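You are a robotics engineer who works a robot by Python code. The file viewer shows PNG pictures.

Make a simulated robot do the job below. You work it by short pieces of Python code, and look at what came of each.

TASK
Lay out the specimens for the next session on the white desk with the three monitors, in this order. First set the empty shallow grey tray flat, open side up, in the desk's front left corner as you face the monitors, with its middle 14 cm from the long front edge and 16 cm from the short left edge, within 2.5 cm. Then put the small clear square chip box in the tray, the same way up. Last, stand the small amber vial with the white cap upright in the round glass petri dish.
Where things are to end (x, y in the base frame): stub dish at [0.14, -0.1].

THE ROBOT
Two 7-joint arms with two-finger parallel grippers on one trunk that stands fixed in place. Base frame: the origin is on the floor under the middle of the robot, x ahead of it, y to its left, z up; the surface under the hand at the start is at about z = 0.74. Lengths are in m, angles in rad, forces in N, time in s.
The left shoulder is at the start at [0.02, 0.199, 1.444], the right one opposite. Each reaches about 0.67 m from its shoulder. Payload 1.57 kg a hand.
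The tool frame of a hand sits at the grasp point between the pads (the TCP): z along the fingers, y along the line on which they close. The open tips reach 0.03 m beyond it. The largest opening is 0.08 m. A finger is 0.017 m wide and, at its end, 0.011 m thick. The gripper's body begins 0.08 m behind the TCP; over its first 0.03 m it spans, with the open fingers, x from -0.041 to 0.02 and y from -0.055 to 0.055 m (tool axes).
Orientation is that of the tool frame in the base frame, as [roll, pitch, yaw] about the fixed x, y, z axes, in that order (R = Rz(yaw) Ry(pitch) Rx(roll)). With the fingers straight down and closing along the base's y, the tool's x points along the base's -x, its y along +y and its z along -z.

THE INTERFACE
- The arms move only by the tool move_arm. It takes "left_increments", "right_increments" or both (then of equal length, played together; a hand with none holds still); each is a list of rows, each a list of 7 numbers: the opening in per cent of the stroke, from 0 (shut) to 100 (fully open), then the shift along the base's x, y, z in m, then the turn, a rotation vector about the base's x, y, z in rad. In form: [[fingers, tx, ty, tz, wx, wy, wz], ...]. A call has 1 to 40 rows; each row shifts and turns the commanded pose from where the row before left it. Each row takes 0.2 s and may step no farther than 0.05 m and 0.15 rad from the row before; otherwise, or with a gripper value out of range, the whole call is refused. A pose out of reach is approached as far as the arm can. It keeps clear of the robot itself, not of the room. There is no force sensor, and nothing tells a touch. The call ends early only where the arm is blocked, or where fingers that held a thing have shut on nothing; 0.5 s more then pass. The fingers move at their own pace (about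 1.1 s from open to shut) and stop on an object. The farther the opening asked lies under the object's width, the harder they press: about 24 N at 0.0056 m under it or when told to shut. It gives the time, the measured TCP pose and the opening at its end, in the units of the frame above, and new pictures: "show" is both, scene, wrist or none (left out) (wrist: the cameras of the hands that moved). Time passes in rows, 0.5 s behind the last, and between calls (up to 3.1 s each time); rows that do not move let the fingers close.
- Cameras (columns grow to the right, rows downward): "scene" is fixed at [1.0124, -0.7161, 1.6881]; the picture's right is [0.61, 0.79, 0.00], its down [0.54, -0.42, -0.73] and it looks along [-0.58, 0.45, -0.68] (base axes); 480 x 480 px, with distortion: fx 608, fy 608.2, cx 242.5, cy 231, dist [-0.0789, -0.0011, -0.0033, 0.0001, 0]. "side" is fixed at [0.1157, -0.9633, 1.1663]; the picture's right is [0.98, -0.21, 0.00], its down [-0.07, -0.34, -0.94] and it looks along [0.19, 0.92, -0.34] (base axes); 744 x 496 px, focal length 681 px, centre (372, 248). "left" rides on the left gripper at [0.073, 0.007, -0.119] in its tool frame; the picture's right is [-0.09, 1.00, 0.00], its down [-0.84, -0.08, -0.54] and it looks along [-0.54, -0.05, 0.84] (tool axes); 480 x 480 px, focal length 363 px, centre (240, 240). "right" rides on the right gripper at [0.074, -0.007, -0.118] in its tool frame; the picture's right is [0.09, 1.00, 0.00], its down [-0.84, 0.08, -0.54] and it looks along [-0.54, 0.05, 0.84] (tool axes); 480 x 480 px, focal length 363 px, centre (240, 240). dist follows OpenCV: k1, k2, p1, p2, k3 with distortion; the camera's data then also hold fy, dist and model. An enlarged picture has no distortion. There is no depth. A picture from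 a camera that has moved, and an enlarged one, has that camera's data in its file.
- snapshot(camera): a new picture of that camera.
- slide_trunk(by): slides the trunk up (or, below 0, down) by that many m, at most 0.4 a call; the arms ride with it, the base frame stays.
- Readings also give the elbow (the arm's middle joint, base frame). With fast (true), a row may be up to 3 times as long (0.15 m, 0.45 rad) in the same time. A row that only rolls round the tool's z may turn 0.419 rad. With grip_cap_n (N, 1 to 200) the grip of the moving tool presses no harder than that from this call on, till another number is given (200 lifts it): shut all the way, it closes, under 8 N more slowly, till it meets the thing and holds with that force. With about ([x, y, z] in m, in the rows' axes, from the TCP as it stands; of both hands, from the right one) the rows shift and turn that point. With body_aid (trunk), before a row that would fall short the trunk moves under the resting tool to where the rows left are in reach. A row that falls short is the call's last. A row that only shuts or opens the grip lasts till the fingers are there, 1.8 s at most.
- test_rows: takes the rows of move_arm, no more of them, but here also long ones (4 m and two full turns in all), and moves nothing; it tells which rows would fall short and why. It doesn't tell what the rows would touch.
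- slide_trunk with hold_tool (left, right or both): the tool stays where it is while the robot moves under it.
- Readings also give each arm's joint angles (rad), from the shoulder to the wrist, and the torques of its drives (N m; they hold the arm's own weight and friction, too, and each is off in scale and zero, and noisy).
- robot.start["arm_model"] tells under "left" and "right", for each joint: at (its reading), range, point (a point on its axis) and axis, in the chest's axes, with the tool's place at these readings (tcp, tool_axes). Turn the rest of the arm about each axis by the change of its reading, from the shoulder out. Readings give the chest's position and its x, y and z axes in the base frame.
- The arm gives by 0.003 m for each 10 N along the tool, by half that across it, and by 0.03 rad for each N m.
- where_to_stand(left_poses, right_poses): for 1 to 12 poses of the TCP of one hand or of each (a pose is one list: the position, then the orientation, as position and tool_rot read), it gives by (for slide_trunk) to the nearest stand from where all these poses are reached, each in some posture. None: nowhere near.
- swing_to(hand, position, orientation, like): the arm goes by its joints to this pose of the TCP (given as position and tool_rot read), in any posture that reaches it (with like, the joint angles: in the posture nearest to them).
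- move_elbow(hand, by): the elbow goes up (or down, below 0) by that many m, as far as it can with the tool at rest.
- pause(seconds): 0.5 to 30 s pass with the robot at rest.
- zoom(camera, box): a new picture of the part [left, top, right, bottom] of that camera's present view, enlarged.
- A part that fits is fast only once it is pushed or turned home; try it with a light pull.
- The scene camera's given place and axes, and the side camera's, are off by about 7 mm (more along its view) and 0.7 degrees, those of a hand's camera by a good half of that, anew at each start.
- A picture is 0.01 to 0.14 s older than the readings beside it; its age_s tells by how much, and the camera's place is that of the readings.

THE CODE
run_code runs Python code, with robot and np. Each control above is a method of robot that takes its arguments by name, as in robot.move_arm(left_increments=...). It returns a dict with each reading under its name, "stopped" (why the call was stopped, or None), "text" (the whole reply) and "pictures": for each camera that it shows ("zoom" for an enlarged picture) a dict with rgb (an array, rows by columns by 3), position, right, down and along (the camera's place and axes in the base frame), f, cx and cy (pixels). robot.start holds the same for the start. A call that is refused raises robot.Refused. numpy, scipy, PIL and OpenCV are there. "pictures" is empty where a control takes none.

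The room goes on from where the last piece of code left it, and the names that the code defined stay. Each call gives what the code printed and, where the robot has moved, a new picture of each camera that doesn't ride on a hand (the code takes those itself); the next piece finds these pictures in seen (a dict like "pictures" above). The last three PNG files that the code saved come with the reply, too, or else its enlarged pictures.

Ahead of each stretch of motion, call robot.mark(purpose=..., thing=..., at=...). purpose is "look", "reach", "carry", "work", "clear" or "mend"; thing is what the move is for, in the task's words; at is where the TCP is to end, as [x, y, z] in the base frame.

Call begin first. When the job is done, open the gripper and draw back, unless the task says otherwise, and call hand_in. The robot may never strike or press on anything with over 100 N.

Request:
begin()

```text
The code runs in /workdir/runs/start0.
clock: 0.0
left_position: [0.2417, 0.004, 1.0761]
left_tool_rot: [3.141, 0.001, 3.141]
left_width: 0.0799
left_joint angles: [0.201, -0.141, -0.724, 1.754, 0.031, -1.998, 0.749]
left_joint torques: [4.55, -3.55, 0.06, 3.09, 0.0, 0.0, 0.01]
left_elbow: [0.0892, 0.1491, 1.2219]
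right_position: [0.2379, -0.2563, 1.0032]
right_tool_rot: [3.141, 0.0, -3.139]
right_width: 0.0801
right_joint angles: [-0.061, 0.649, -0.356, 1.836, 0.576, -1.52, 0.44]
right_joint torques: [3.7, 3.13, 2.21, 2.5, -0.04, -0.05, 0.03]
right_elbow: [0.0323, -0.3339, 1.2511]
trunk travel left (down, up): [-0.819, 0.421]
chest position: [-0.0008, -0.0006, 1.4439]
chest axes: [[1.0, 0.0, 0.0], [0.0, 1.0, 0.0], [0.0, 0.0, 1.0]]
at 0 s; pictures: scene, side
```

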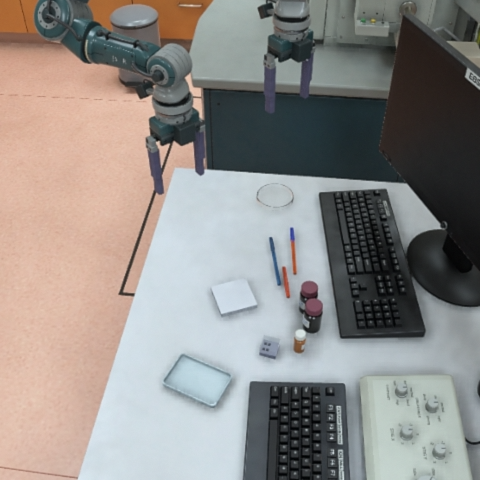

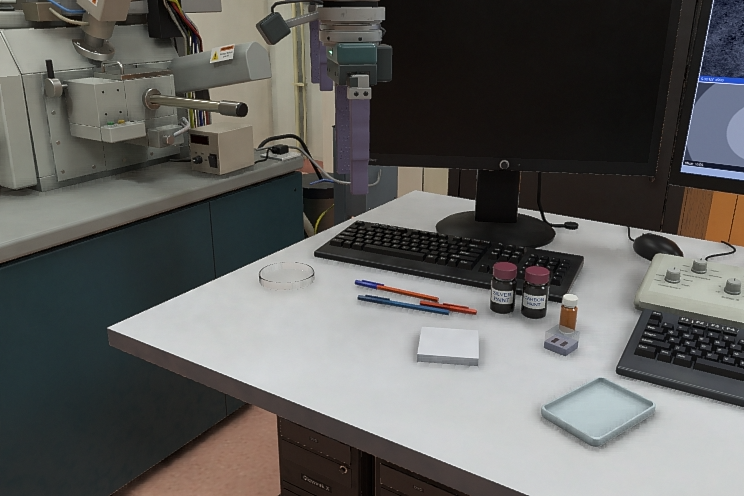

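```python
import cv2, json
from PIL import Image
print(robot.start.keys())
print(robot.start['arm_model'])
def save(p,name): Image.fromarray(p['rgb']).save(name)
P={}
for c in ['scene','side','left','right']:
    r=robot.snapshot(camera=c)
    P[c]=r['pictures'][c]
    print(c,{k:v for k,v in P[c].items() if k!='rgb'})
save(P['left'],'l.png');save(P['right'],'r.png')
Image.fromarray(P['scene']['rgb']).resize((1200,1200),Image.LANCZOS).save('s.png')
```

```text
dict_keys(['stopped', 'text', 'clock', 'left_position', 'left_tool_rot', 'left_width', 'left_joint angles', 'left_joint torques', 'left_elbow', 'right_position', 'right_tool_rot', 'right_width', 'right_joint angles', 'right_joint torques', 'right_elbow', 'trunk travel left (down, up)', 'chest position', 'chest axes', 'pictures', 'arm_model'])
{'left': {'at': [0.20001, -0.14172, -0.72501, 1.75493, 0.03107, -1.99753, 0.74875], 'range': [[-1.15192, 2.96706], [-0.40143, 2.56563], [-2.56563, 2.56563], [0.03491, 2.51327], [-2.86234, 2.86234], [-2.00713, 2.00713], [-3.00197, 3.00197]], 'point': [[0.02, 0.1378, 0.0], [0.02, 0.1989, 0.0], [0.0341, 0.1888, -0.0696], [0.0858, 0.148, -0.2258], [0.1414, 0.0974, -0.2204], [0.2415, 0.0044, -0.1582], [0.2415, 0.0044, -0.2132]], 'axis': [[0.0, -1.0, 0.0], [0.98, 0.0, 0.1988], [-0.1968, 0.1412, 0.9702], [-0.6709, -0.741, -0.0282], [-0.6668, 0.6196, -0.414], [-0.6807, -0.7326, 0.0], [-0.0001, 0.0, 1.0]], 'slides': [False, False, False, False, False, False, False], 'tcp': [0.2415, 0.0044, -0.3682], 'tool_axes': [[-1.0, 0.0, -0.0001], [0.0, 1.0, 0.0], [0.0001, 0.0, -1.0]]}, 'right': {'at': [-0.06161, 0.64891, -0.35535, 1.83574, 0.57561, -1.52105, 0.43947], 'range': [[-1.15192, 2.96706], [-0.40143, 2.56563], [-2.56563, 2.56563], [0.03491, 2.51327], [-2.86234, 2.86234], [-2.00713, 2.00713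], [-3.00197, 3.00197]], 'point': [[0.02, -0.1378, 0.0], [0.02, -0.1989, 0.0], [0.0165, -0.2423, -0.0571], [0.0325, -0.3362, -0.1972], [0.1014, -0.3195, -0.2227], [0.237, -0.2556, -0.2302], [0.237, -0.2557, -0.2852]], 'axis': [[0.0, -1.0, 0.0], [-0.9981, 0.0, 0.0615], [-0.049, -0.6043, -0.7952], [0.3821, -0.747, 0.5441], [0.9035, 0.4257, -0.05], [0.4263, -0.9046, 0.0006], [0.0001, -0.0007, -1.0]], 'slides': [False, False, False, False, False, False, False], 'tcp': [0.237, -0.2558, -0.4402], 'tool_axes': [[-1.0, -0.0009, -0.0001], [-0.0009, 1.0, -0.0007], [0.0001, -0.0007, -1.0]]}}
scene {'position': array([ 1.0124, -0.7161,  1.6881]), 'right': array([0.6125, 0.7905, 0.    ]), 'down': array([ 0.5412, -0.4194, -0.7289]), 'along': array([-0.5761,  0.4464, -0.6847]), 'f': 608.0, 'cx': 242.5, 'cy': 231.0, 'fy': 608.2, 'dist': array([-0.0789, -0.0011, -0.0033,  0.0001,  0.    ]), 'model': 'radial', 'age_s': 0.035}
side {'position': array([ 0.1157, -0.9633,  1.1663]), 'right': array([ 0.9782, -0.2076,  0.    ]), 'down': array([-0.0716, -0.3373, -0.9387]), 'along': array([ 0.1948,  0.9182, -0.3448]), 'f': 681.4, 'cx': 372.0, 'cy': 248.0, 'age_s': 0.038}
left {'position': array([0.1683, 0.0121, 1.195 ]), 'right': array([ 9.260e-02,  9.957e-01, -1.000e-04]), 'down': array([ 0.8365, -0.0777,  0.5426]), 'along': array([ 0.5402, -0.0503, -0.84  ]), 'f': 363.4, 'cx': 240.0, 'cy': 240.0, 'age_s': 0.036}
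right {'position': array([ 0.1633, -0.2636,  1.121 ]), 'right': array([-0.094 ,  0.9956, -0.0019]), 'down': array([0.8369, 0.08  , 0.5415]), 'along': array([ 0.5393,  0.0495, -0.8407]), 'f': 363.4, 'cx': 240.0, 'cy': 240.0, 'age_s': 0.05}
at 0 s; pictures: l.png, r.png, s.png
```

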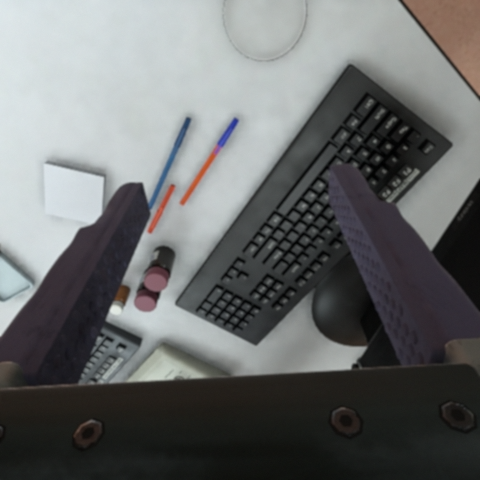

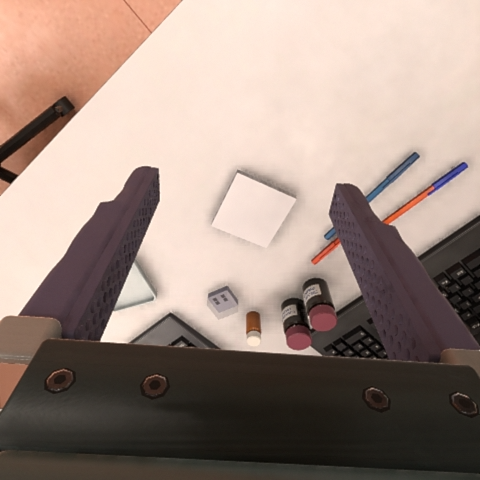

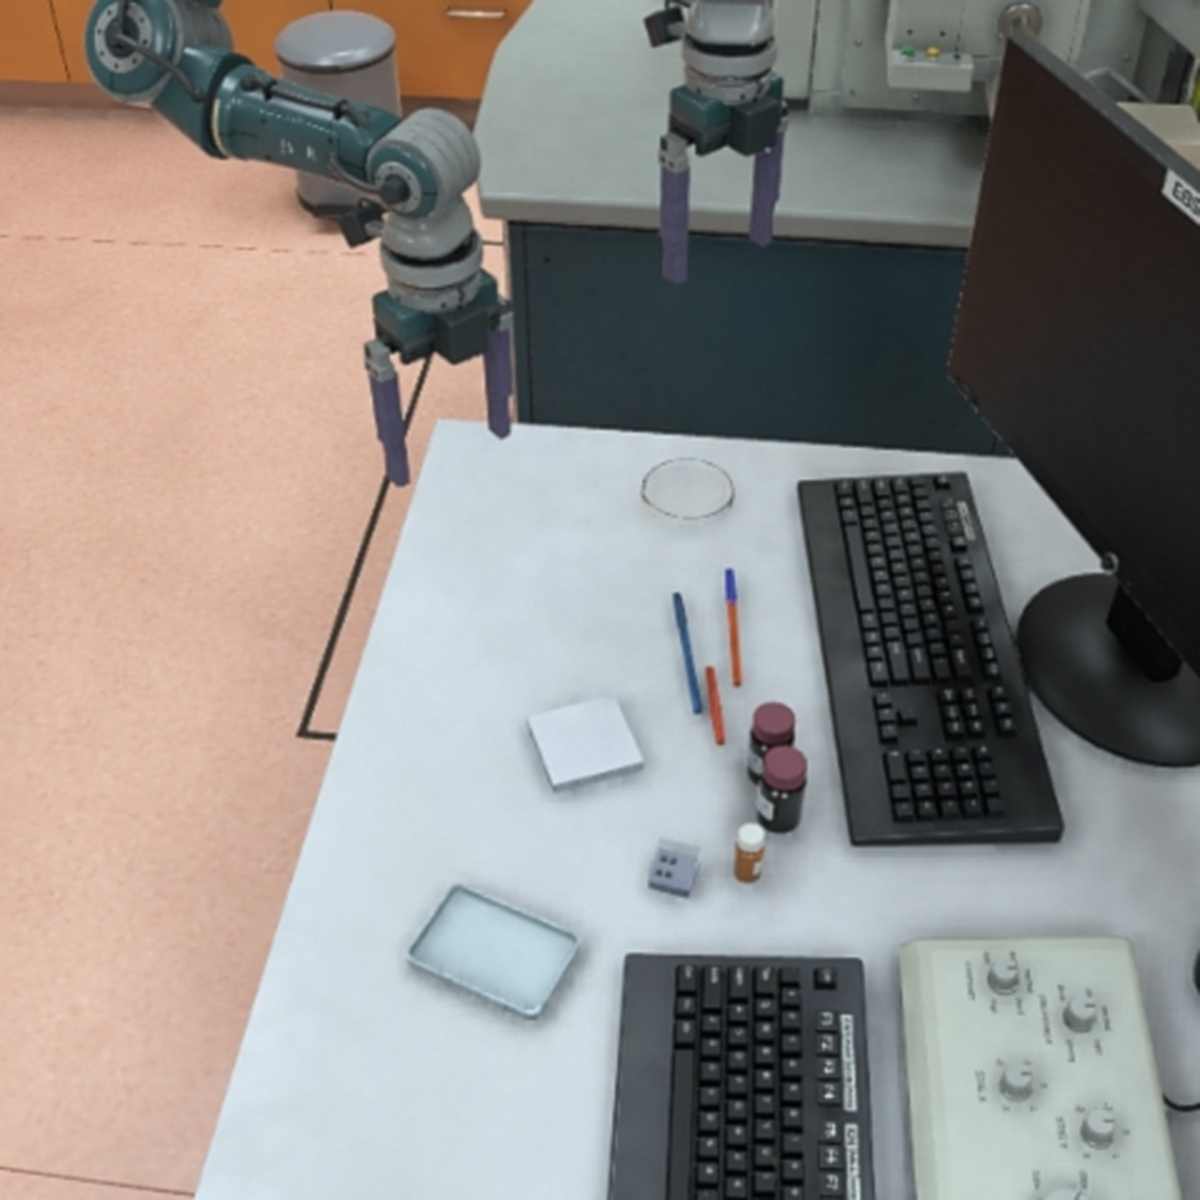

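```python
Z={}
def zoom(cam,box,name):
    r=robot.zoom(camera=cam,box=box); p=r['pictures']['zoom']; Z[name]=p; save(p,name+'.png'); print(name,p['rgb'].shape,{k:v for k,v in p.items() if k!='rgb'}); return p
zoom('scene',[155,335,240,420],'s_tray')
zoom('side',[530,350,670,470],'d_tray')
zoom('side',[525,280,605,360],'d_box')
```

```text
s_tray (480, 480, 3) {'position': array([ 1.0124, -0.7161,  1.6881]), 'right': array([0.6125, 0.7905, 0.    ]), 'down': array([ 0.5412, -0.4194, -0.7289]), 'along': array([-0.5761,  0.4464, -0.6847]), 'f': 3353.9, 'cx': 490.9, 'cy': -575.8, 'age_s': 0.035}
d_tray (496, 744, 3) {'position': array([ 0.1157, -0.9633,  1.1663]), 'right': array([ 0.9782, -0.2076,  0.    ]), 'down': array([-0.0716, -0.3373, -0.9387]), 'along': array([ 0.1948,  0.9182, -0.3448]), 'f': 2816.3, 'cx': -570.4, 'cy': -421.6, 'age_s': 0.038}
d_box (496, 744, 3) {'position': array([ 0.1157, -0.9633,  1.1663]), 'right': array([ 0.9782, -0.2076,  0.    ]), 'down': array([-0.0716, -0.3373, -0.9387]), 'along': array([ 0.1948,  0.9182, -0.3448]), 'f': 4224.5, 'cx': -824.6, 'cy': -198.4, 'age_s': 0.038}
at 0 s; pictures: s_tray.png, d_tray.png, d_box.png
```

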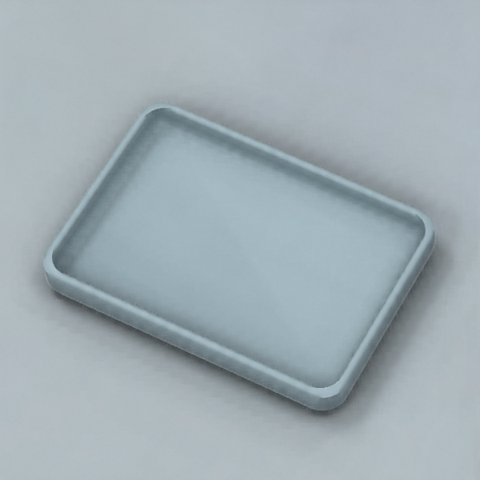

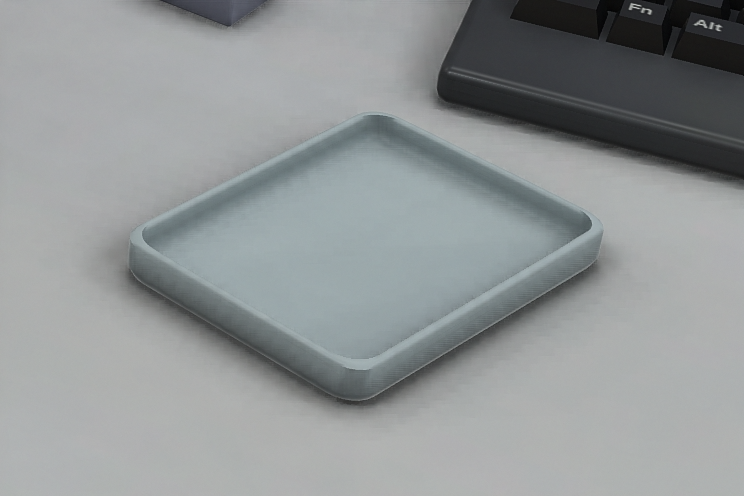

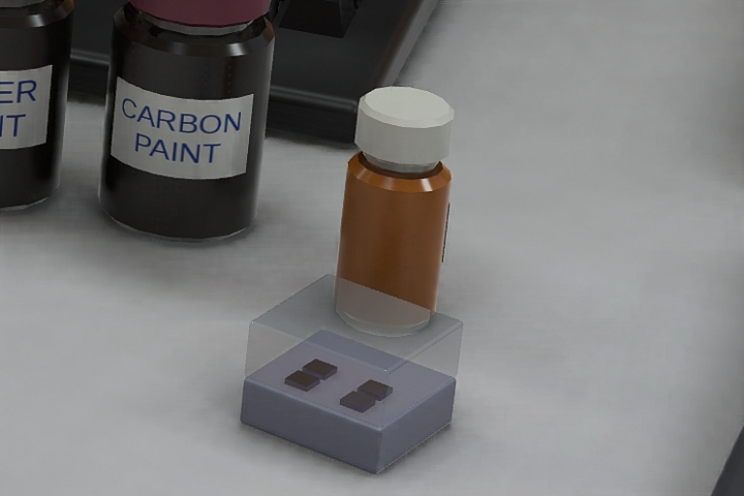

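```python
zoom('scene',[250,295,330,375],'s_box')
zoom('scene',[235,155,315,235],'s_dish')
zoom('side',[230,235,350,315],'d_dish')
```

```text
s_box (480, 480, 3) {'position': array([ 1.0124, -0.7161,  1.6881]), 'right': array([0.6125, 0.7905, 0.    ]), 'down': array([ 0.5412, -0.4194, -0.7289]), 'along': array([-0.5761,  0.4464, -0.6847]), 'f': 3597.8, 'cx': -43.2, 'cy': -379.5, 'age_s': 0.035}
s_dish (480, 480, 3) {'position': array([ 1.0124, -0.7161,  1.6881]), 'right': array([0.6125, 0.7905, 0.    ]), 'down': array([ 0.5412, -0.4194, -0.7289]), 'along': array([-0.5761,  0.4464, -0.6847]), 'f': 3644.6, 'cx': 44.6, 'cy': 455.7, 'age_s': 0.035}
d_dish (496, 744, 3) {'position': array([ 0.1157, -0.9633,  1.1663]), 'right': array([ 0.9782, -0.2076,  0.    ]), 'down': array([-0.0716, -0.3373, -0.9387]), 'along': array([ 0.1948,  0.9182, -0.3448]), 'f': 4224.5, 'cx': 880.4, 'cy': 80.6, 'age_s': 0.038}
at 0 s; pictures: s_box.png, s_dish.png, d_dish.png
```

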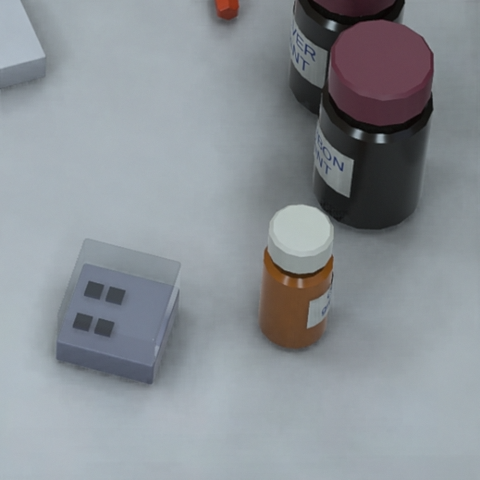

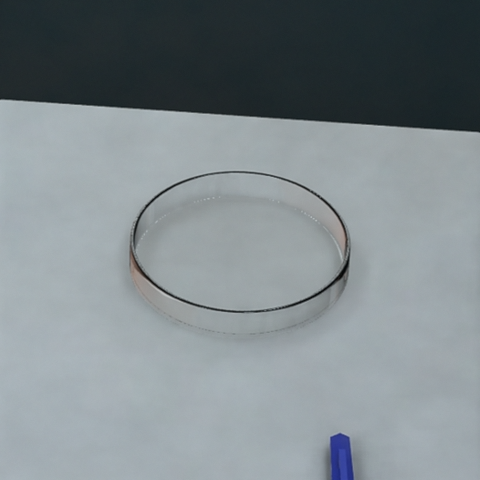

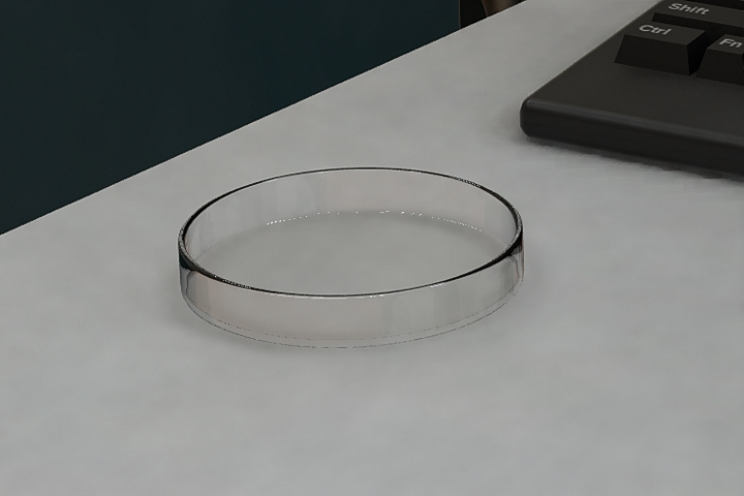

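```python
zoom('scene',[140,140,260,260],'s_corner')
zoom('side',[90,270,240,370],'d_corner')
zoom('right',[190,250,310,370],'r_box')
```

```text
s_corner (480, 480, 3) {'position': array([ 1.0124, -0.7161,  1.6881]), 'right': array([0.6125, 0.7905, 0.    ]), 'down': array([ 0.5412, -0.4194, -0.7289]), 'along': array([-0.5761,  0.4464, -0.6847]), 'f': 2425.4, 'cx': 410.0, 'cy': 363.7, 'age_s': 0.035}
d_corner (496, 744, 3) {'position': array([ 0.1157, -0.9633,  1.1663]), 'right': array([ 0.9782, -0.2076,  0.    ]), 'down': array([-0.0716, -0.3373, -0.9387]), 'along': array([ 0.1948,  0.9182, -0.3448]), 'f': 3379.6, 'cx': 1398.7, 'cy': -109.1, 'age_s': 0.038}
r_box (480, 480, 3) {'position': array([ 0.1633, -0.2636,  1.121 ]), 'right': array([-0.094 ,  0.9956, -0.0019]), 'down': array([0.8369, 0.08  , 0.5415]), 'along': array([ 0.5393,  0.0495, -0.8407]), 'f': 1453.7, 'cx': 200.0, 'cy': -40.0, 'age_s': 0.05}
at 0 s; pictures: s_corner.png, d_corner.png, r_box.png
```

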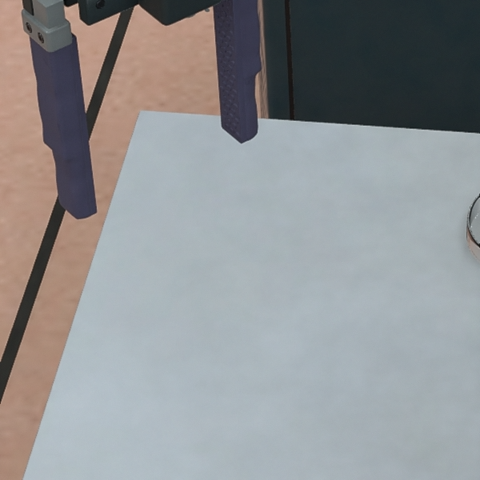

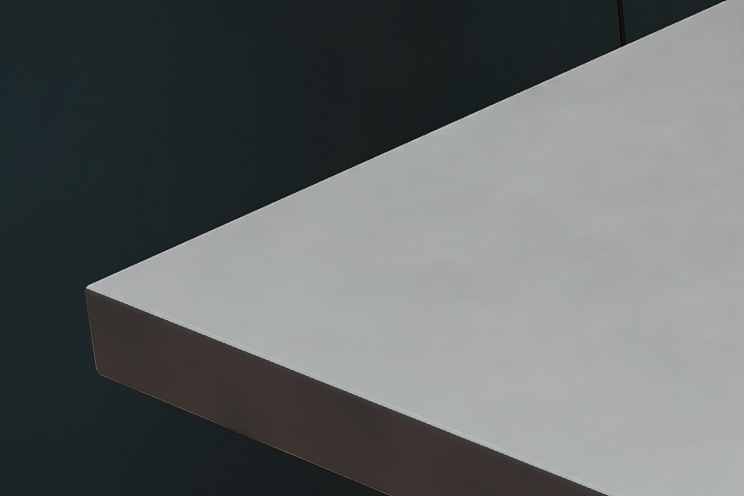

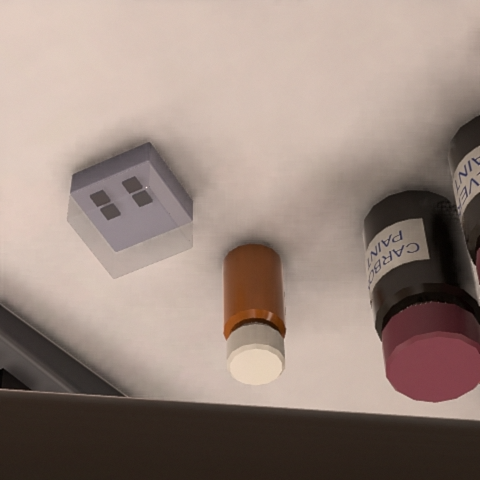

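```python
from scipy.spatial.transform import Rotation as Rot
np.set_printoptions(precision=4,suppress=True)
def ray(p,u,v):
    if 'dist' in p:
        K=np.array([[p['f'],0,p['cx']],[0,p['fy'],p['cy']],[0,0,1]])
        x,y=cv2.undistortPoints(np.array([[[u,v]]],float),K,np.array(p['dist'])).ravel()
    else: x,y=(u-p['cx'])/p['f'],(v-p['cy'])/p['f']
    d=x*np.array(p['right'])+y*np.array(p['down'])+np.array(p['along'])
    return np.array(p['position']),d/np.linalg.norm(d)
def onz(p,u,v,z):
    o,d=ray(p,u,v); return o+d*(z-o[2])/d[2]
def tri(*obs):
    A=np.zeros((3,3));b=np.zeros(3);rs=[ray(*o) for o in obs]
    for o,d in rs:
        M=np.eye(3)-np.outer(d,d);A+=M;b+=M@o
    x=np.linalg.solve(A,b)
    return x,[round(float(np.linalg.norm(np.cross(x-o,d))),4) for o,d in rs]
def proj(p,X):
    d=np.array(X)-p['position']; z=d@p['along']
    return np.array([p['cx']+p['f']*(d@p['right'])/z,p['cy']+p['f']*(d@p['down'])/z])
print('corner',tri((Z['s_corner'],139.5,111),(Z['d_corner'],85,287)))
print('cap',tri((Z['s_box'],301,230),(Z['d_box'],406,106),(Z['r_box'],256,364)))
print('dish rim',tri((Z['s_dish'],240,241),(Z['d_dish'],351,231)))
print('tray',tri((Z['s_tray'],240,250),(Z['d_tray'],367,233)))
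for z in [0.74]:
  print('corner',onz(Z['s_corner'],139.5,111,z),onz(Z['d_corner'],85,287,z))
  print('front',onz(Z['s_corner'],23,479,z),onz(P['scene'],78,479,z),onz(Z['d_corner'],607,495,z),onz(P['side'],560,495,z),onz(P['right'],183,0,z),onz(P['right'],0,196,z))
  print('left',onz(Z['s_corner'],479,132,z),onz(P['scene'],405,183,z),onz(Z['d_corner'],728,0,z),onz(P['side'],412,192,z),onz(P['left'],400,0,z),onz(P['left'],479,97,z))
print('tray s',[onz(Z['s_tray'],u,v,0.752) for u,v in [(152,97),(442,217),(333,405),(36,270)]])
print('tray d',[onz(Z['d_tray'],u,v,0.752) for u,v in [(117,236),(375,105),(614,222),(357,378)]])
zoom('left',[200,0,320,120],'l_dish')
zoom('left',[80,220,200,340],'l_vial')
zoom('right',[190,150,310,270],'r_pad')
```

```text
corner (array([-0.0583, -0.102 ,  0.758 ]), [0.0, 0.0])
cap (array([ 0.5392, -0.2124,  0.7901]), [0.0023, 0.0061, 0.0056])
dish rim (array([0.1888, 0.0193, 0.7682]), [0.0006, 0.0006])
tray (array([ 0.4827, -0.4068,  0.7563]), [0.0035, 0.0035])
corner [-0.079  -0.0901  0.74  ] [-0.066  -0.0641  0.74  ]
front [ 0.1582 -0.3203  0.74  ] [ 0.5147 -0.6661  0.74  ] [ 0.0765 -0.2094  0.74  ] [ 0.3887 -0.5037  0.74  ] [ 0.1637 -0.3143  0.74  ] [ 0.3738 -0.5236  0.74  ]
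left [0.0715 0.0684 0.74  ] [0.3255 0.3303 0.74  ] [0.1138 0.1147 0.74  ] [0.5268 0.5239 0.74  ] [0.1791 0.1789 0.74  ] [0.2857 0.2864 0.74  ]
tray s [array([ 0.416, -0.398,  0.752]), array([ 0.5131, -0.3494,  0.752 ]), array([ 0.5467, -0.4174,  0.752 ]), array([ 0.449 , -0.4645,  0.752 ])]
tray d [array([ 0.4219, -0.3839,  0.752 ]), array([ 0.5216, -0.3379,  0.752 ]), array([ 0.5526, -0.4049,  0.752 ]), array([ 0.4522, -0.4523,  0.752 ])]
l_dish (480, 480, 3) {'position': array([0.1683, 0.0121, 1.195 ]), 'right': array([ 0.0926,  0.9957, -0.0001]), 'down': array([ 0.8365, -0.0777,  0.5426]), 'along': array([ 0.5402, -0.0503, -0.84  ]), 'f': 1453.7, 'cx': 160.0, 'cy': 960.0, 'age_s': 0.036}
l_vial (480, 480, 3) {'position': array([0.1683, 0.0121, 1.195 ]), 'right': array([ 0.0926,  0.9957, -0.0001]), 'down': array([ 0.8365, -0.0777,  0.5426]), 'along': array([ 0.5402, -0.0503, -0.84  ]), 'f': 1453.7, 'cx': 640.0, 'cy': 80.0, 'age_s': 0.036}
r_pad (480, 480, 3) {'position': array([ 0.1633, -0.2636,  1.121 ]), 'right': array([-0.094 ,  0.9956, -0.0019]), 'down': array([0.8369, 0.08  , 0.5415]), 'along': array([ 0.5393,  0.0495, -0.8407]), 'f': 1453.7, 'cx': 200.0, 'cy': 360.0, 'age_s': 0.05}
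at 0 s; pictures: l_dish.png, l_vial.png, r_pad.png
```

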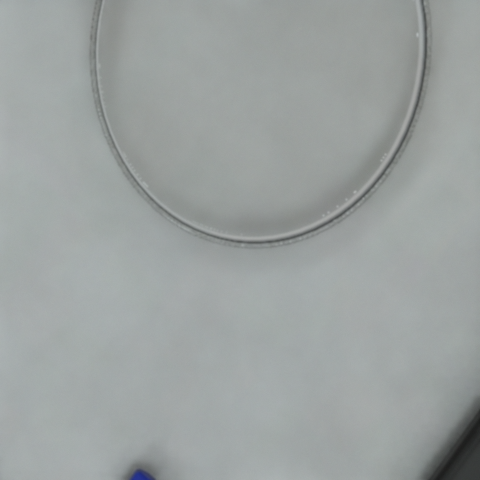

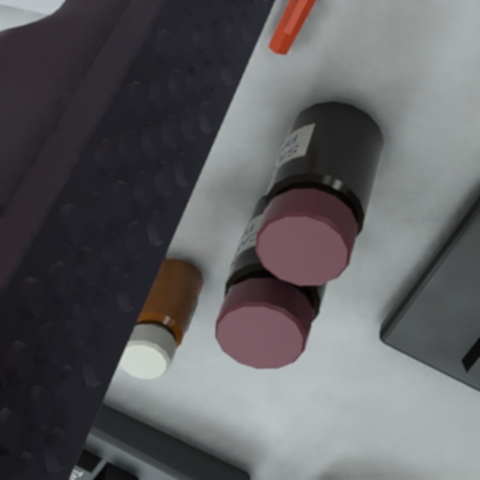

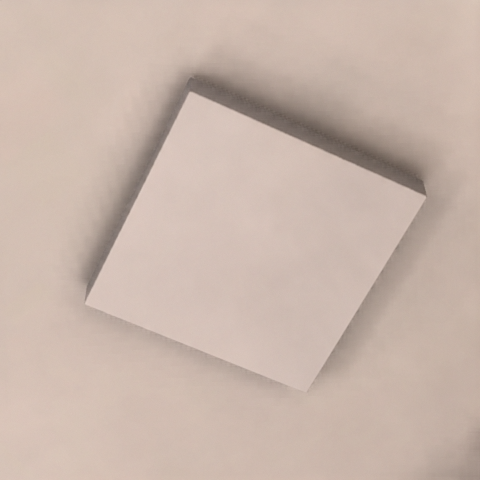

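```python
zoom('scene',[195,258,275,338],'s_pad')
zoom('side',[390,305,510,385],'d_pad')
zoom('left',[15,135,135,255],'l_pad')
```

```text
s_pad (480, 480, 3) {'position': array([ 1.0124, -0.7161,  1.6881]), 'right': array([0.6125, 0.7905, 0.    ]), 'down': array([ 0.5412, -0.4194, -0.7289]), 'along': array([-0.5761,  0.4464, -0.6847]), 'f': 3625.0, 'cx': 284.9, 'cy': -161.0, 'age_s': 0.035}
d_pad (496, 744, 3) {'position': array([ 0.1157, -0.9633,  1.1663]), 'right': array([ 0.9782, -0.2076,  0.    ]), 'down': array([-0.0716, -0.3373, -0.9387]), 'along': array([ 0.1948,  0.9182, -0.3448]), 'f': 4224.5, 'cx': -111.6, 'cy': -353.4, 'age_s': 0.038}
l_pad (480, 480, 3) {'position': array([0.1683, 0.0121, 1.195 ]), 'right': array([ 0.0926,  0.9957, -0.0001]), 'down': array([ 0.8365, -0.0777,  0.5426]), 'along': array([ 0.5402, -0.0503, -0.84  ]), 'f': 1453.7, 'cx': 900.0, 'cy': 420.0, 'age_s': 0.036}
at 0 s; pictures: s_pad.png, d_pad.png, l_pad.png
```

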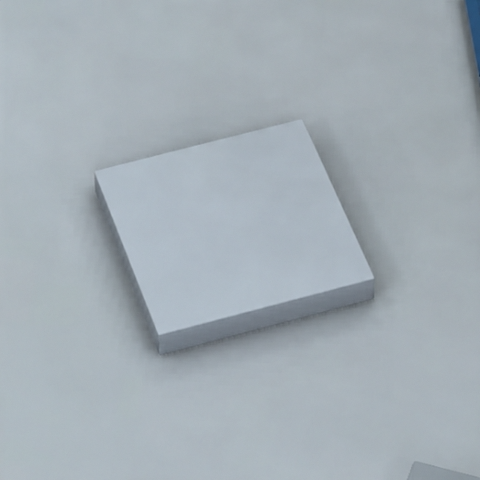

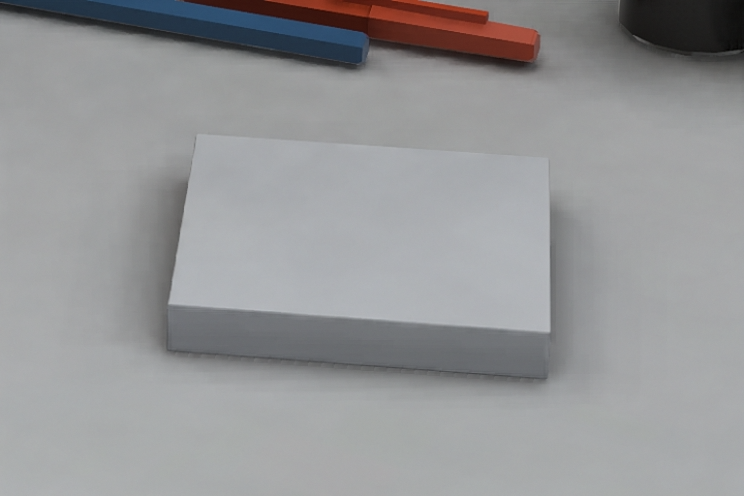

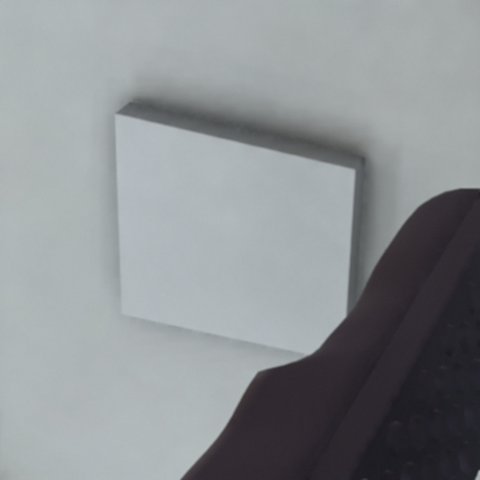

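```python
zoom('scene',[245,222,325,302],'s_pen')
zoom('side',[345,255,485,345],'d_pen')
zoom('left',[130,110,260,240],'l_pen')
```

```text
s_pen (480, 480, 3) {'position': array([ 1.0124, -0.7161,  1.6881]), 'right': array([0.6125, 0.7905, 0.    ]), 'down': array([ 0.5412, -0.4194, -0.7289]), 'along': array([-0.5761,  0.4464, -0.6847]), 'f': 3632.8, 'cx': -14.9, 'cy': 53.8, 'age_s': 0.035}
d_pen (496, 744, 3) {'position': array([ 0.1157, -0.9633,  1.1663]), 'right': array([ 0.9782, -0.2076,  0.    ]), 'down': array([-0.0716, -0.3373, -0.9387]), 'along': array([ 0.1948,  0.9182, -0.3448]), 'f': 3621.0, 'cx': 143.5, 'cy': -28.3, 'age_s': 0.038}
l_pen (480, 480, 3) {'position': array([0.1683, 0.0121, 1.195 ]), 'right': array([ 0.0926,  0.9957, -0.0001]), 'down': array([ 0.8365, -0.0777,  0.5426]), 'along': array([ 0.5402, -0.0503, -0.84  ]), 'f': 1341.8, 'cx': 406.2, 'cy': 480.0, 'age_s': 0.036}
at 0 s; pictures: s_pen.png, d_pen.png, l_pen.png
```

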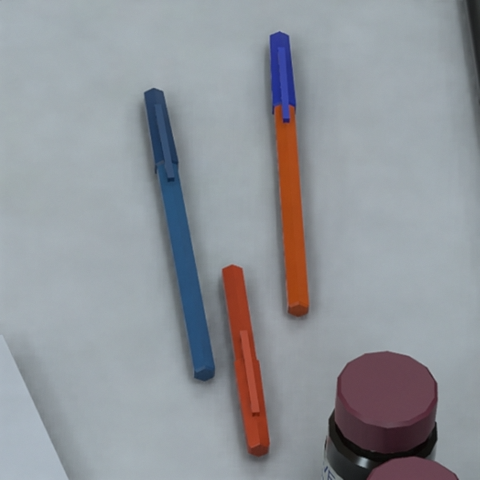

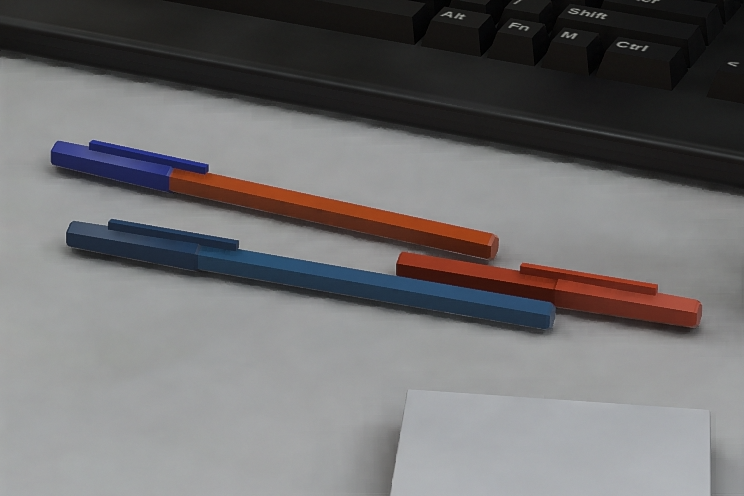

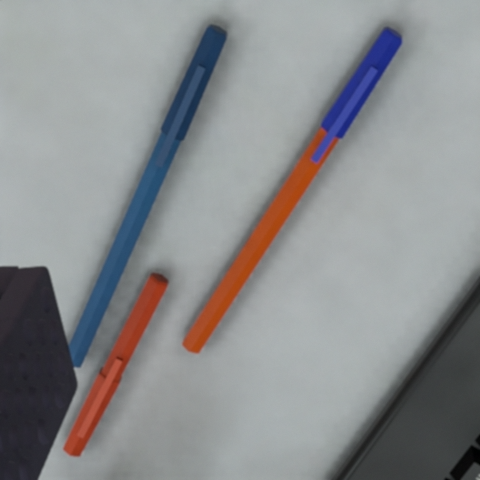

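```python
zoom('right',[305,120,475,290],'r_pen')
zoom('scene',[135,115,215,195],'s_rf')
zoom('side',[280,100,430,200],'d_rf')
```

```text
r_pen (480, 480, 3) {'position': array([ 0.1633, -0.2636,  1.121 ]), 'right': array([-0.094 ,  0.9956, -0.0019]), 'down': array([0.8369, 0.08  , 0.5415]), 'along': array([ 0.5393,  0.0495, -0.8407]), 'f': 1026.1, 'cx': -183.5, 'cy': 338.8, 'age_s': 0.05}
s_rf (480, 480, 3) {'position': array([ 1.0124, -0.7161,  1.6881]), 'right': array([0.6125, 0.7905, 0.    ]), 'down': array([ 0.5412, -0.4194, -0.7289]), 'along': array([-0.5761,  0.4464, -0.6847]), 'f': 3628.9, 'cx': 644.1, 'cy': 694.5, 'age_s': 0.035}
d_rf (496, 744, 3) {'position': array([ 0.1157, -0.9633,  1.1663]), 'right': array([ 0.9782, -0.2076,  0.    ]), 'down': array([-0.0716, -0.3373, -0.9387]), 'along': array([ 0.1948,  0.9182, -0.3448]), 'f': 3379.6, 'cx': 456.3, 'cy': 734.1, 'age_s': 0.038}
at 0 s; pictures: r_pen.png, s_rf.png, d_rf.png
```

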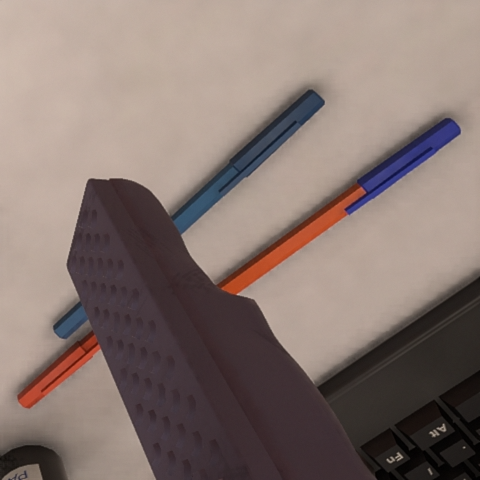

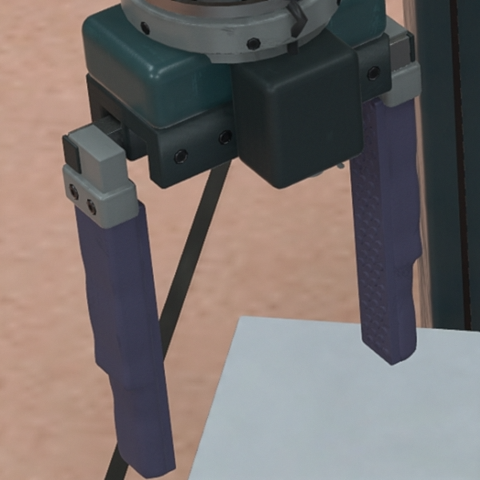

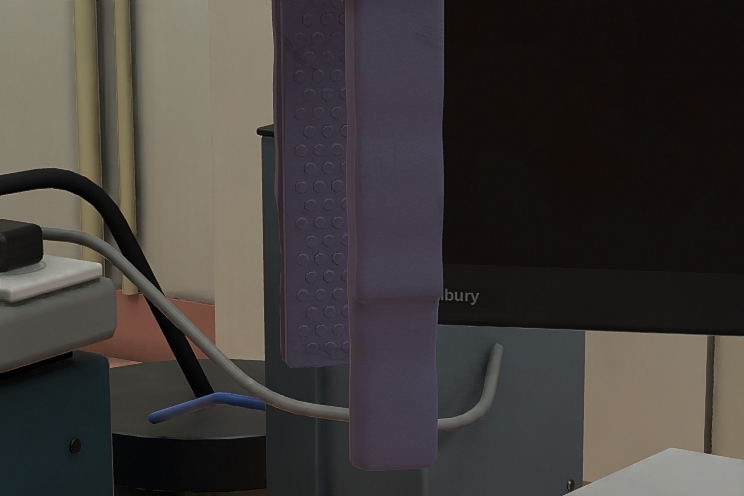

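```python
from scipy.optimize import least_squares
camof={'s':'scene','d':'side','l':'left','r':'right'}
OBS={
'A':[('s_pad',95,172),('d_pad',169,305),('r_pad',190,92),('l_pad',115,113)],
'B':[('s_pad',302,120),('d_pad',197,134),('r_pad',426,196),('l_pad',356,169)],
'C':[('s_pad',374,279),('d_pad',549,158),('r_pad',306,392)],
'D':[('s_pad',160,335),('d_pad',550,333),('r_pad',85,303),('l_pad',122,314)],
'A0':[('d_pad',167,349),('r_pad',190,77),('l_pad',130,103)],
'D0':[('d_pad',547,378),('s_pad',161,353)],
'p1':[('s_pen',279,37),('d_pen',54,153),('l_pen',393,34),('r_pen',455,125)],
'p2':[('s_pen',298,311),('d_pen',494,246),('l_pen',191,347)],
'p3':[('s_pen',153,94),('d_pen',69,234),('l_pen',218,31),('r_pen',318,97)],
'p4':[('s_pen',204,374),('d_pen',553,316),('r_pen',59,333)],
'p5':[('s_pen',259,450),('d_pen',698,314),('l_pen',72,450),('r_pen',23,402)],
'p6':[('s_pen',232,270),('d_pen',399,264),('l_pen',159,278)],
'cap':[('s_box',301,230),('d_box',406,106),('r_box',256,364),('l_vial',144,359)],
'bot1':[('s_box',381,60),('l_vial',262,335),('r_box',432,367)],
'bot2':[('s_pen',387,390),('l_vial',303,250)],
'c1':[('s_box',93,290),('d_box',302,379),('r_box',133,185)],
'c2':[('s_box',115,296),('d_box',320,367),('r_box',142,198)],
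'c3':[('s_box',83,322),('d_box',358,400),('r_box',100,198)],
'c4':[('s_box',104,327),('d_box',375,388),('r_box',110,211)],
'b1':[('s_box',86,239),('d_box',250,320),('r_box',146,187)],
'b2':[('s_box',181,262),('d_box',329,274),('r_box',193,245)],
'b3':[('s_box',158,344),('d_box',463,321),('r_box',113,279)],
'b4':[('d_box',386,372),('r_box',67,218)],
'b10':[('d_box',241,421),('r_box',150,142)],
'b40':[('d_box',378,474),('r_box',73,175),('s_box',57,360)],
'b30':[('d_box',451,421),('s_box',152,384)],
'corner':[('s_corner',139.5,111),('d_corner',85,287)],
'dish':[('s_dish',240,241),('d_dish',351,231)],
'tray':[('s_tray',240,248),('d_tray',367,233)],
'f1':[('s_rf',361,342),('d_rf',286,367),('r_pen',89,179)],
'f2':[('s_rf',392,365),('r_pen',67,262)],
}
rp=np.array(robot.start['right_position'])
PRI={'f1':(rp+[-0.0085,0.04,-0.03],0.0015),'f2':(rp+[0.0085,0.04,-0.03],0.0015)}
DESK=['A0','D0','b10','b40','b30','corner']
cams=['scene','side','left','right']
def corr(p,c):
    M=np.array([p['right'],p['down'],p['along']]).T
    q=dict(p); M2=M@Rot.from_rotvec(c[3:]).as_matrix()
    q['position']=np.array(p['position'])+M@c[:3]; q['right'],q['down'],q['along']=M2.T
    return q
def BA():
    global CAL,X,zd
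    names=list(OBS)
    x0=np.concatenate([np.zeros(24),[0.74]]+[tri(*[(Z[n],u,v) for n,u,v in OBS[k]])[0] if k not in PRI else PRI[k][0] for k in names])
    def res(x):
        C={c:x[6*i:6*i+6] for i,c in enumerate(cams)}
        r=[]
        for c in cams:
            s=1 if c in('scene','side') else 0.55
            r+=list(C[c][:3]/(np.array([.004,.004,.007])*s))+list(C[c][3:]/(0.008*s))
        r.append((x[24]-0.74)/0.005)
        ZZ={n:corr(Z[n],C[camof[n[0]]]) for n in {o[0] for k in names for o in OBS[k]}}
        for i,k in enumerate(names):
            Xk=x[25+3*i:28+3*i]
            for n,u,v in OBS[k]: r+=list((proj(ZZ[n],Xk)-[u,v])/(2.5 if k in('tray','dish') or k[0]=='p' else 1.3))
            if k in PRI: r+=list((Xk-PRI[k][0])/PRI[k][1])
            if k in DESK: r.append((Xk[2]-x[24])/0.0005)
        return np.array(r)
    s=least_squares(res,x0,loss='soft_l1',x_scale=0.01)
    CAL={c:s.x[6*i:6*i+6] for i,c in enumerate(cams)}; zd=s.x[24]
    X={k:s.x[25+3*i:28+3*i] for i,k in enumerate(names)}
    print('cost',s.cost,'desk',zd); print(CAL)
    for k in names: print(k,X[k],[round(float(np.linalg.norm(proj(cz(n),X[k])-[u,v])),1) for n,u,v in OBS[k]])
def cz(n): return corr(Z[n],CAL[camof[n[0]]])
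def cp(c): return corr(P[c],CAL[c])
BA()
z=zd
print('front',onz(cz('s_corner'),23,479,z),onz(cp('scene'),78,479,z),onz(cz('d_corner'),607,495,z),onz(cp('side'),560,495,z),onz(cp('right'),183,0,z),onz(cp('right'),0,196,z))
print('left',onz(cz('s_corner'),479,132,z),onz(cp('scene'),405,183,z),onz(cz('d_corner'),728,0,z),onz(cp('side'),412,192,z),onz(cp('left'),400,0,z),onz(cp('left'),479,97,z))
z=X['tray'][2]
print('tray s',[onz(cz('s_tray'),u,v,z) for u,v in [(152,97),(442,217),(333,405),(36,270)]])
print('tray d',[onz(cz('d_tray'),u,v,z) for u,v in [(117,236),(375,105),(614,222),(357,378)]])
```

```text
cost 20.803844672638103 desk 0.7398435210868585
{'scene': array([-0.0004, -0.0035,  0.0021, -0.0042,  0.0053,  0.0074]), 'side': array([-0.0012,  0.0044, -0.0092, -0.0021, -0.0034, -0.005 ]), 'left': array([-0.0018,  0.0015,  0.0037, -0.0039,  0.0012, -0.0019]), 'right': array([-0.0022,  0.0056, -0.005 ,  0.0014, -0.0013, -0.0011])}
A [ 0.3197 -0.2552  0.7501] [0.3, 0.1, 0.9, 1.1]
B [ 0.3452 -0.1844  0.7502] [0.4, 0.7, 0.6, 0.8]
C [ 0.416  -0.21    0.7502] [0.5, 0.3, 0.5]
D [ 0.3905 -0.2806  0.75  ] [0.9, 0.3, 0.4, 0.9]
A0 [ 0.3196 -0.2551  0.74  ] [0.4, 0.5, 0.7]
D0 [ 0.3905 -0.2803  0.7398] [0.7, 1.4]
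p1 [ 0.2877 -0.0048  0.7448] [0.9, 1.2, 1.1, 0.2]
p2 [ 0.3962 -0.0917  0.7436] [0.9, 0.5, 0.6]
p3 [ 0.2816 -0.0619  0.7445] [0.7, 1.4, 1.0, 1.0]
p4 [ 0.3984 -0.1374  0.7436] [0.9, 1.3, 1.3]
p5 [ 0.4363 -0.1458  0.7446] [0.4, 0.6, 0.3, 0.7]
p6 [ 0.3671 -0.0978  0.7438] [0.9, 0.6, 0.6]
cap [ 0.5424 -0.2123  0.7886] [0.3, 0.1, 0.6, 0.5]
bot1 [ 0.5184 -0.158   0.8063] [0.6, 1.5, 2.1]
bot2 [ 0.4806 -0.1341  0.8068] [0.1, 0.1]
c1 [ 0.4997 -0.2587  0.7512] [1.1, 0.1, 1.2]
c2 [ 0.5056 -0.2549  0.7513] [0.7, 0.4, 0.3]
c3 [ 0.507  -0.2693  0.7511] [0.2, 0.1, 0.1]
c4 [ 0.5126 -0.2654  0.7512] [0.0, 0.1, 0.2]
b1 [ 0.4894 -0.254   0.7634] [1.2, 1.0, 0.9]
b2 [ 0.5152 -0.2363  0.7628] [1.0, 1.1, 1.1]
b3 [ 0.5333 -0.2617  0.7626] [1.6, 1.7, 2.3]
b4 [ 0.5066 -0.2797  0.763 ] [0.3, 0.5]
b10 [ 0.4897 -0.2537  0.7398] [0.3, 0.5]
b40 [ 0.5073 -0.2797  0.7398] [0.7, 1.0, 0.9]
b30 [ 0.5326 -0.2622  0.7398] [0.5, 0.7]
corner [-0.0706 -0.0843  0.7399] [0.2, 0.2]
dish [0.184  0.0341 0.7539] [0.6, 0.4]
tray [ 0.4826 -0.404   0.7494] [1.7, 1.2]
f1 [ 0.2296 -0.2155  0.9729] [1.1, 0.1, 0.5]
f2 [ 0.2453 -0.2153  0.9727] [1.4, 0.6]
front [ 0.1625 -0.3152  0.7398] [ 0.5139 -0.6633  0.7398] [ 0.0711 -0.2259  0.7398] [ 0.3836 -0.5146  0.7398] [ 0.1654 -0.318   0.7398] [ 0.3797 -0.5315  0.7398]
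left [0.0812 0.0719 0.7398] [0.3368 0.3299 0.7398] [0.1066 0.094  0.7398] [0.5138 0.5018 0.7398] [0.1835 0.176  0.7398] [0.2895 0.2834 0.7398]
tray s [array([ 0.4168, -0.3939,  0.7494]), array([ 0.5145, -0.3461,  0.7494]), array([ 0.5474, -0.4143,  0.7494]), array([ 0.4491, -0.4607,  0.7494])]
tray d [array([ 0.4177, -0.3919,  0.7494]), array([ 0.5175, -0.3451,  0.7494]), array([ 0.5492, -0.4118,  0.7494]), array([ 0.4486, -0.46  ,  0.7494])]
at 0 s; pictures: none, as the robot has not moved
```

```python
def rect_view(p,c,ang,z,half=0.07,res=0.0002):
    n=int(2*half/res); a=np.arange(n)*res-half
    U,V=np.meshgrid(a,-a)
    e1=np.array([np.cos(ang),np.sin(ang),0]);e2=np.array([-np.sin(ang),np.cos(ang),0])
    W=np.array([c[0],c[1],z])+U[...,None]*e1+V[...,None]*e2-p['position']
    zz=W@p['along'];mx=p['cx']+p['f']*(W@p['right'])/zz;my=p['cy']+p['f']*(W@p['down'])/zz
    im=cv2.remap(p['rgb'],mx.astype(np.float32),my.astype(np.float32),cv2.INTER_CUBIC)
    for k in np.arange(-half,half+1e-9,0.01):
        i=int(round((k+half)/res))
        for j in np.arange(-half,half+1e-9,0.01):
            cv2.circle(im,(i,int(round((j+half)/res))),1 if abs(k)+abs(j)>1e-6 else 3,(255,0,0),-1)
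    return im
a=np.radians(25.6)
im=np.hstack([rect_view(cz('s_tray'),X['tray'],a,0.7505),rect_view(cz('d_tray'),X['tray'],a,0.7505)])
Image.fromarray(im).save('t1.png')
im=np.hstack([rect_view(cz('s_tray'),X['tray'],a,0.74),rect_view(cz('d_tray'),X['tray'],a,0.74)])
Image.fromarray(im).save('t2.png')
im=np.hstack([rect_view(cz('s_dish'),X['dish'],0,0.754,0.05),rect_view(cz('d_dish'),X['dish'],0,0.754,0.05),rect_view(cz('l_dish'),X['dish'],0,0.754,0.05)])
Image.fromarray(im).save('t3.png')
print('monitor logo',tri((cp('scene'),444,225),(cp('side'),505,164)))
print('mon corner',[onz(cp('scene'),380,150,z) for z in (0.86,0.88,0.9)])
print('bench',[onz(cp('scene'),u,v,z) for z in (0.75,0.85) for u,v in [(192,80),(388,92)]],[onz(cp('side'),u,v,z) for z in (0.75,0.85) for u,v in [(0,250),(302,160)]])
```

```text
monitor logo (array([0.5776, 0.1236, 0.891 ]), [0.0003, 0.0003])
mon corner [array([0.3052, 0.2457, 0.86  ]), array([0.3222, 0.2225, 0.88  ]), array([0.3391, 0.1994, 0.9   ])]
bench [array([-0.3928,  0.1935,  0.75  ]), array([0.0269, 0.6124, 0.75  ]), array([-0.2435,  0.0969,  0.85  ]), array([0.1315, 0.4712, 0.85  ])] [array([-0.2934,  0.2416,  0.75  ]), array([0.295, 0.833, 0.75 ]), array([-0.1957, -0.0509,  0.85  ]), array([0.251 , 0.3982, 0.85  ])]
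at 0 s; pictures: t1.png, t2.png, t3.png
```

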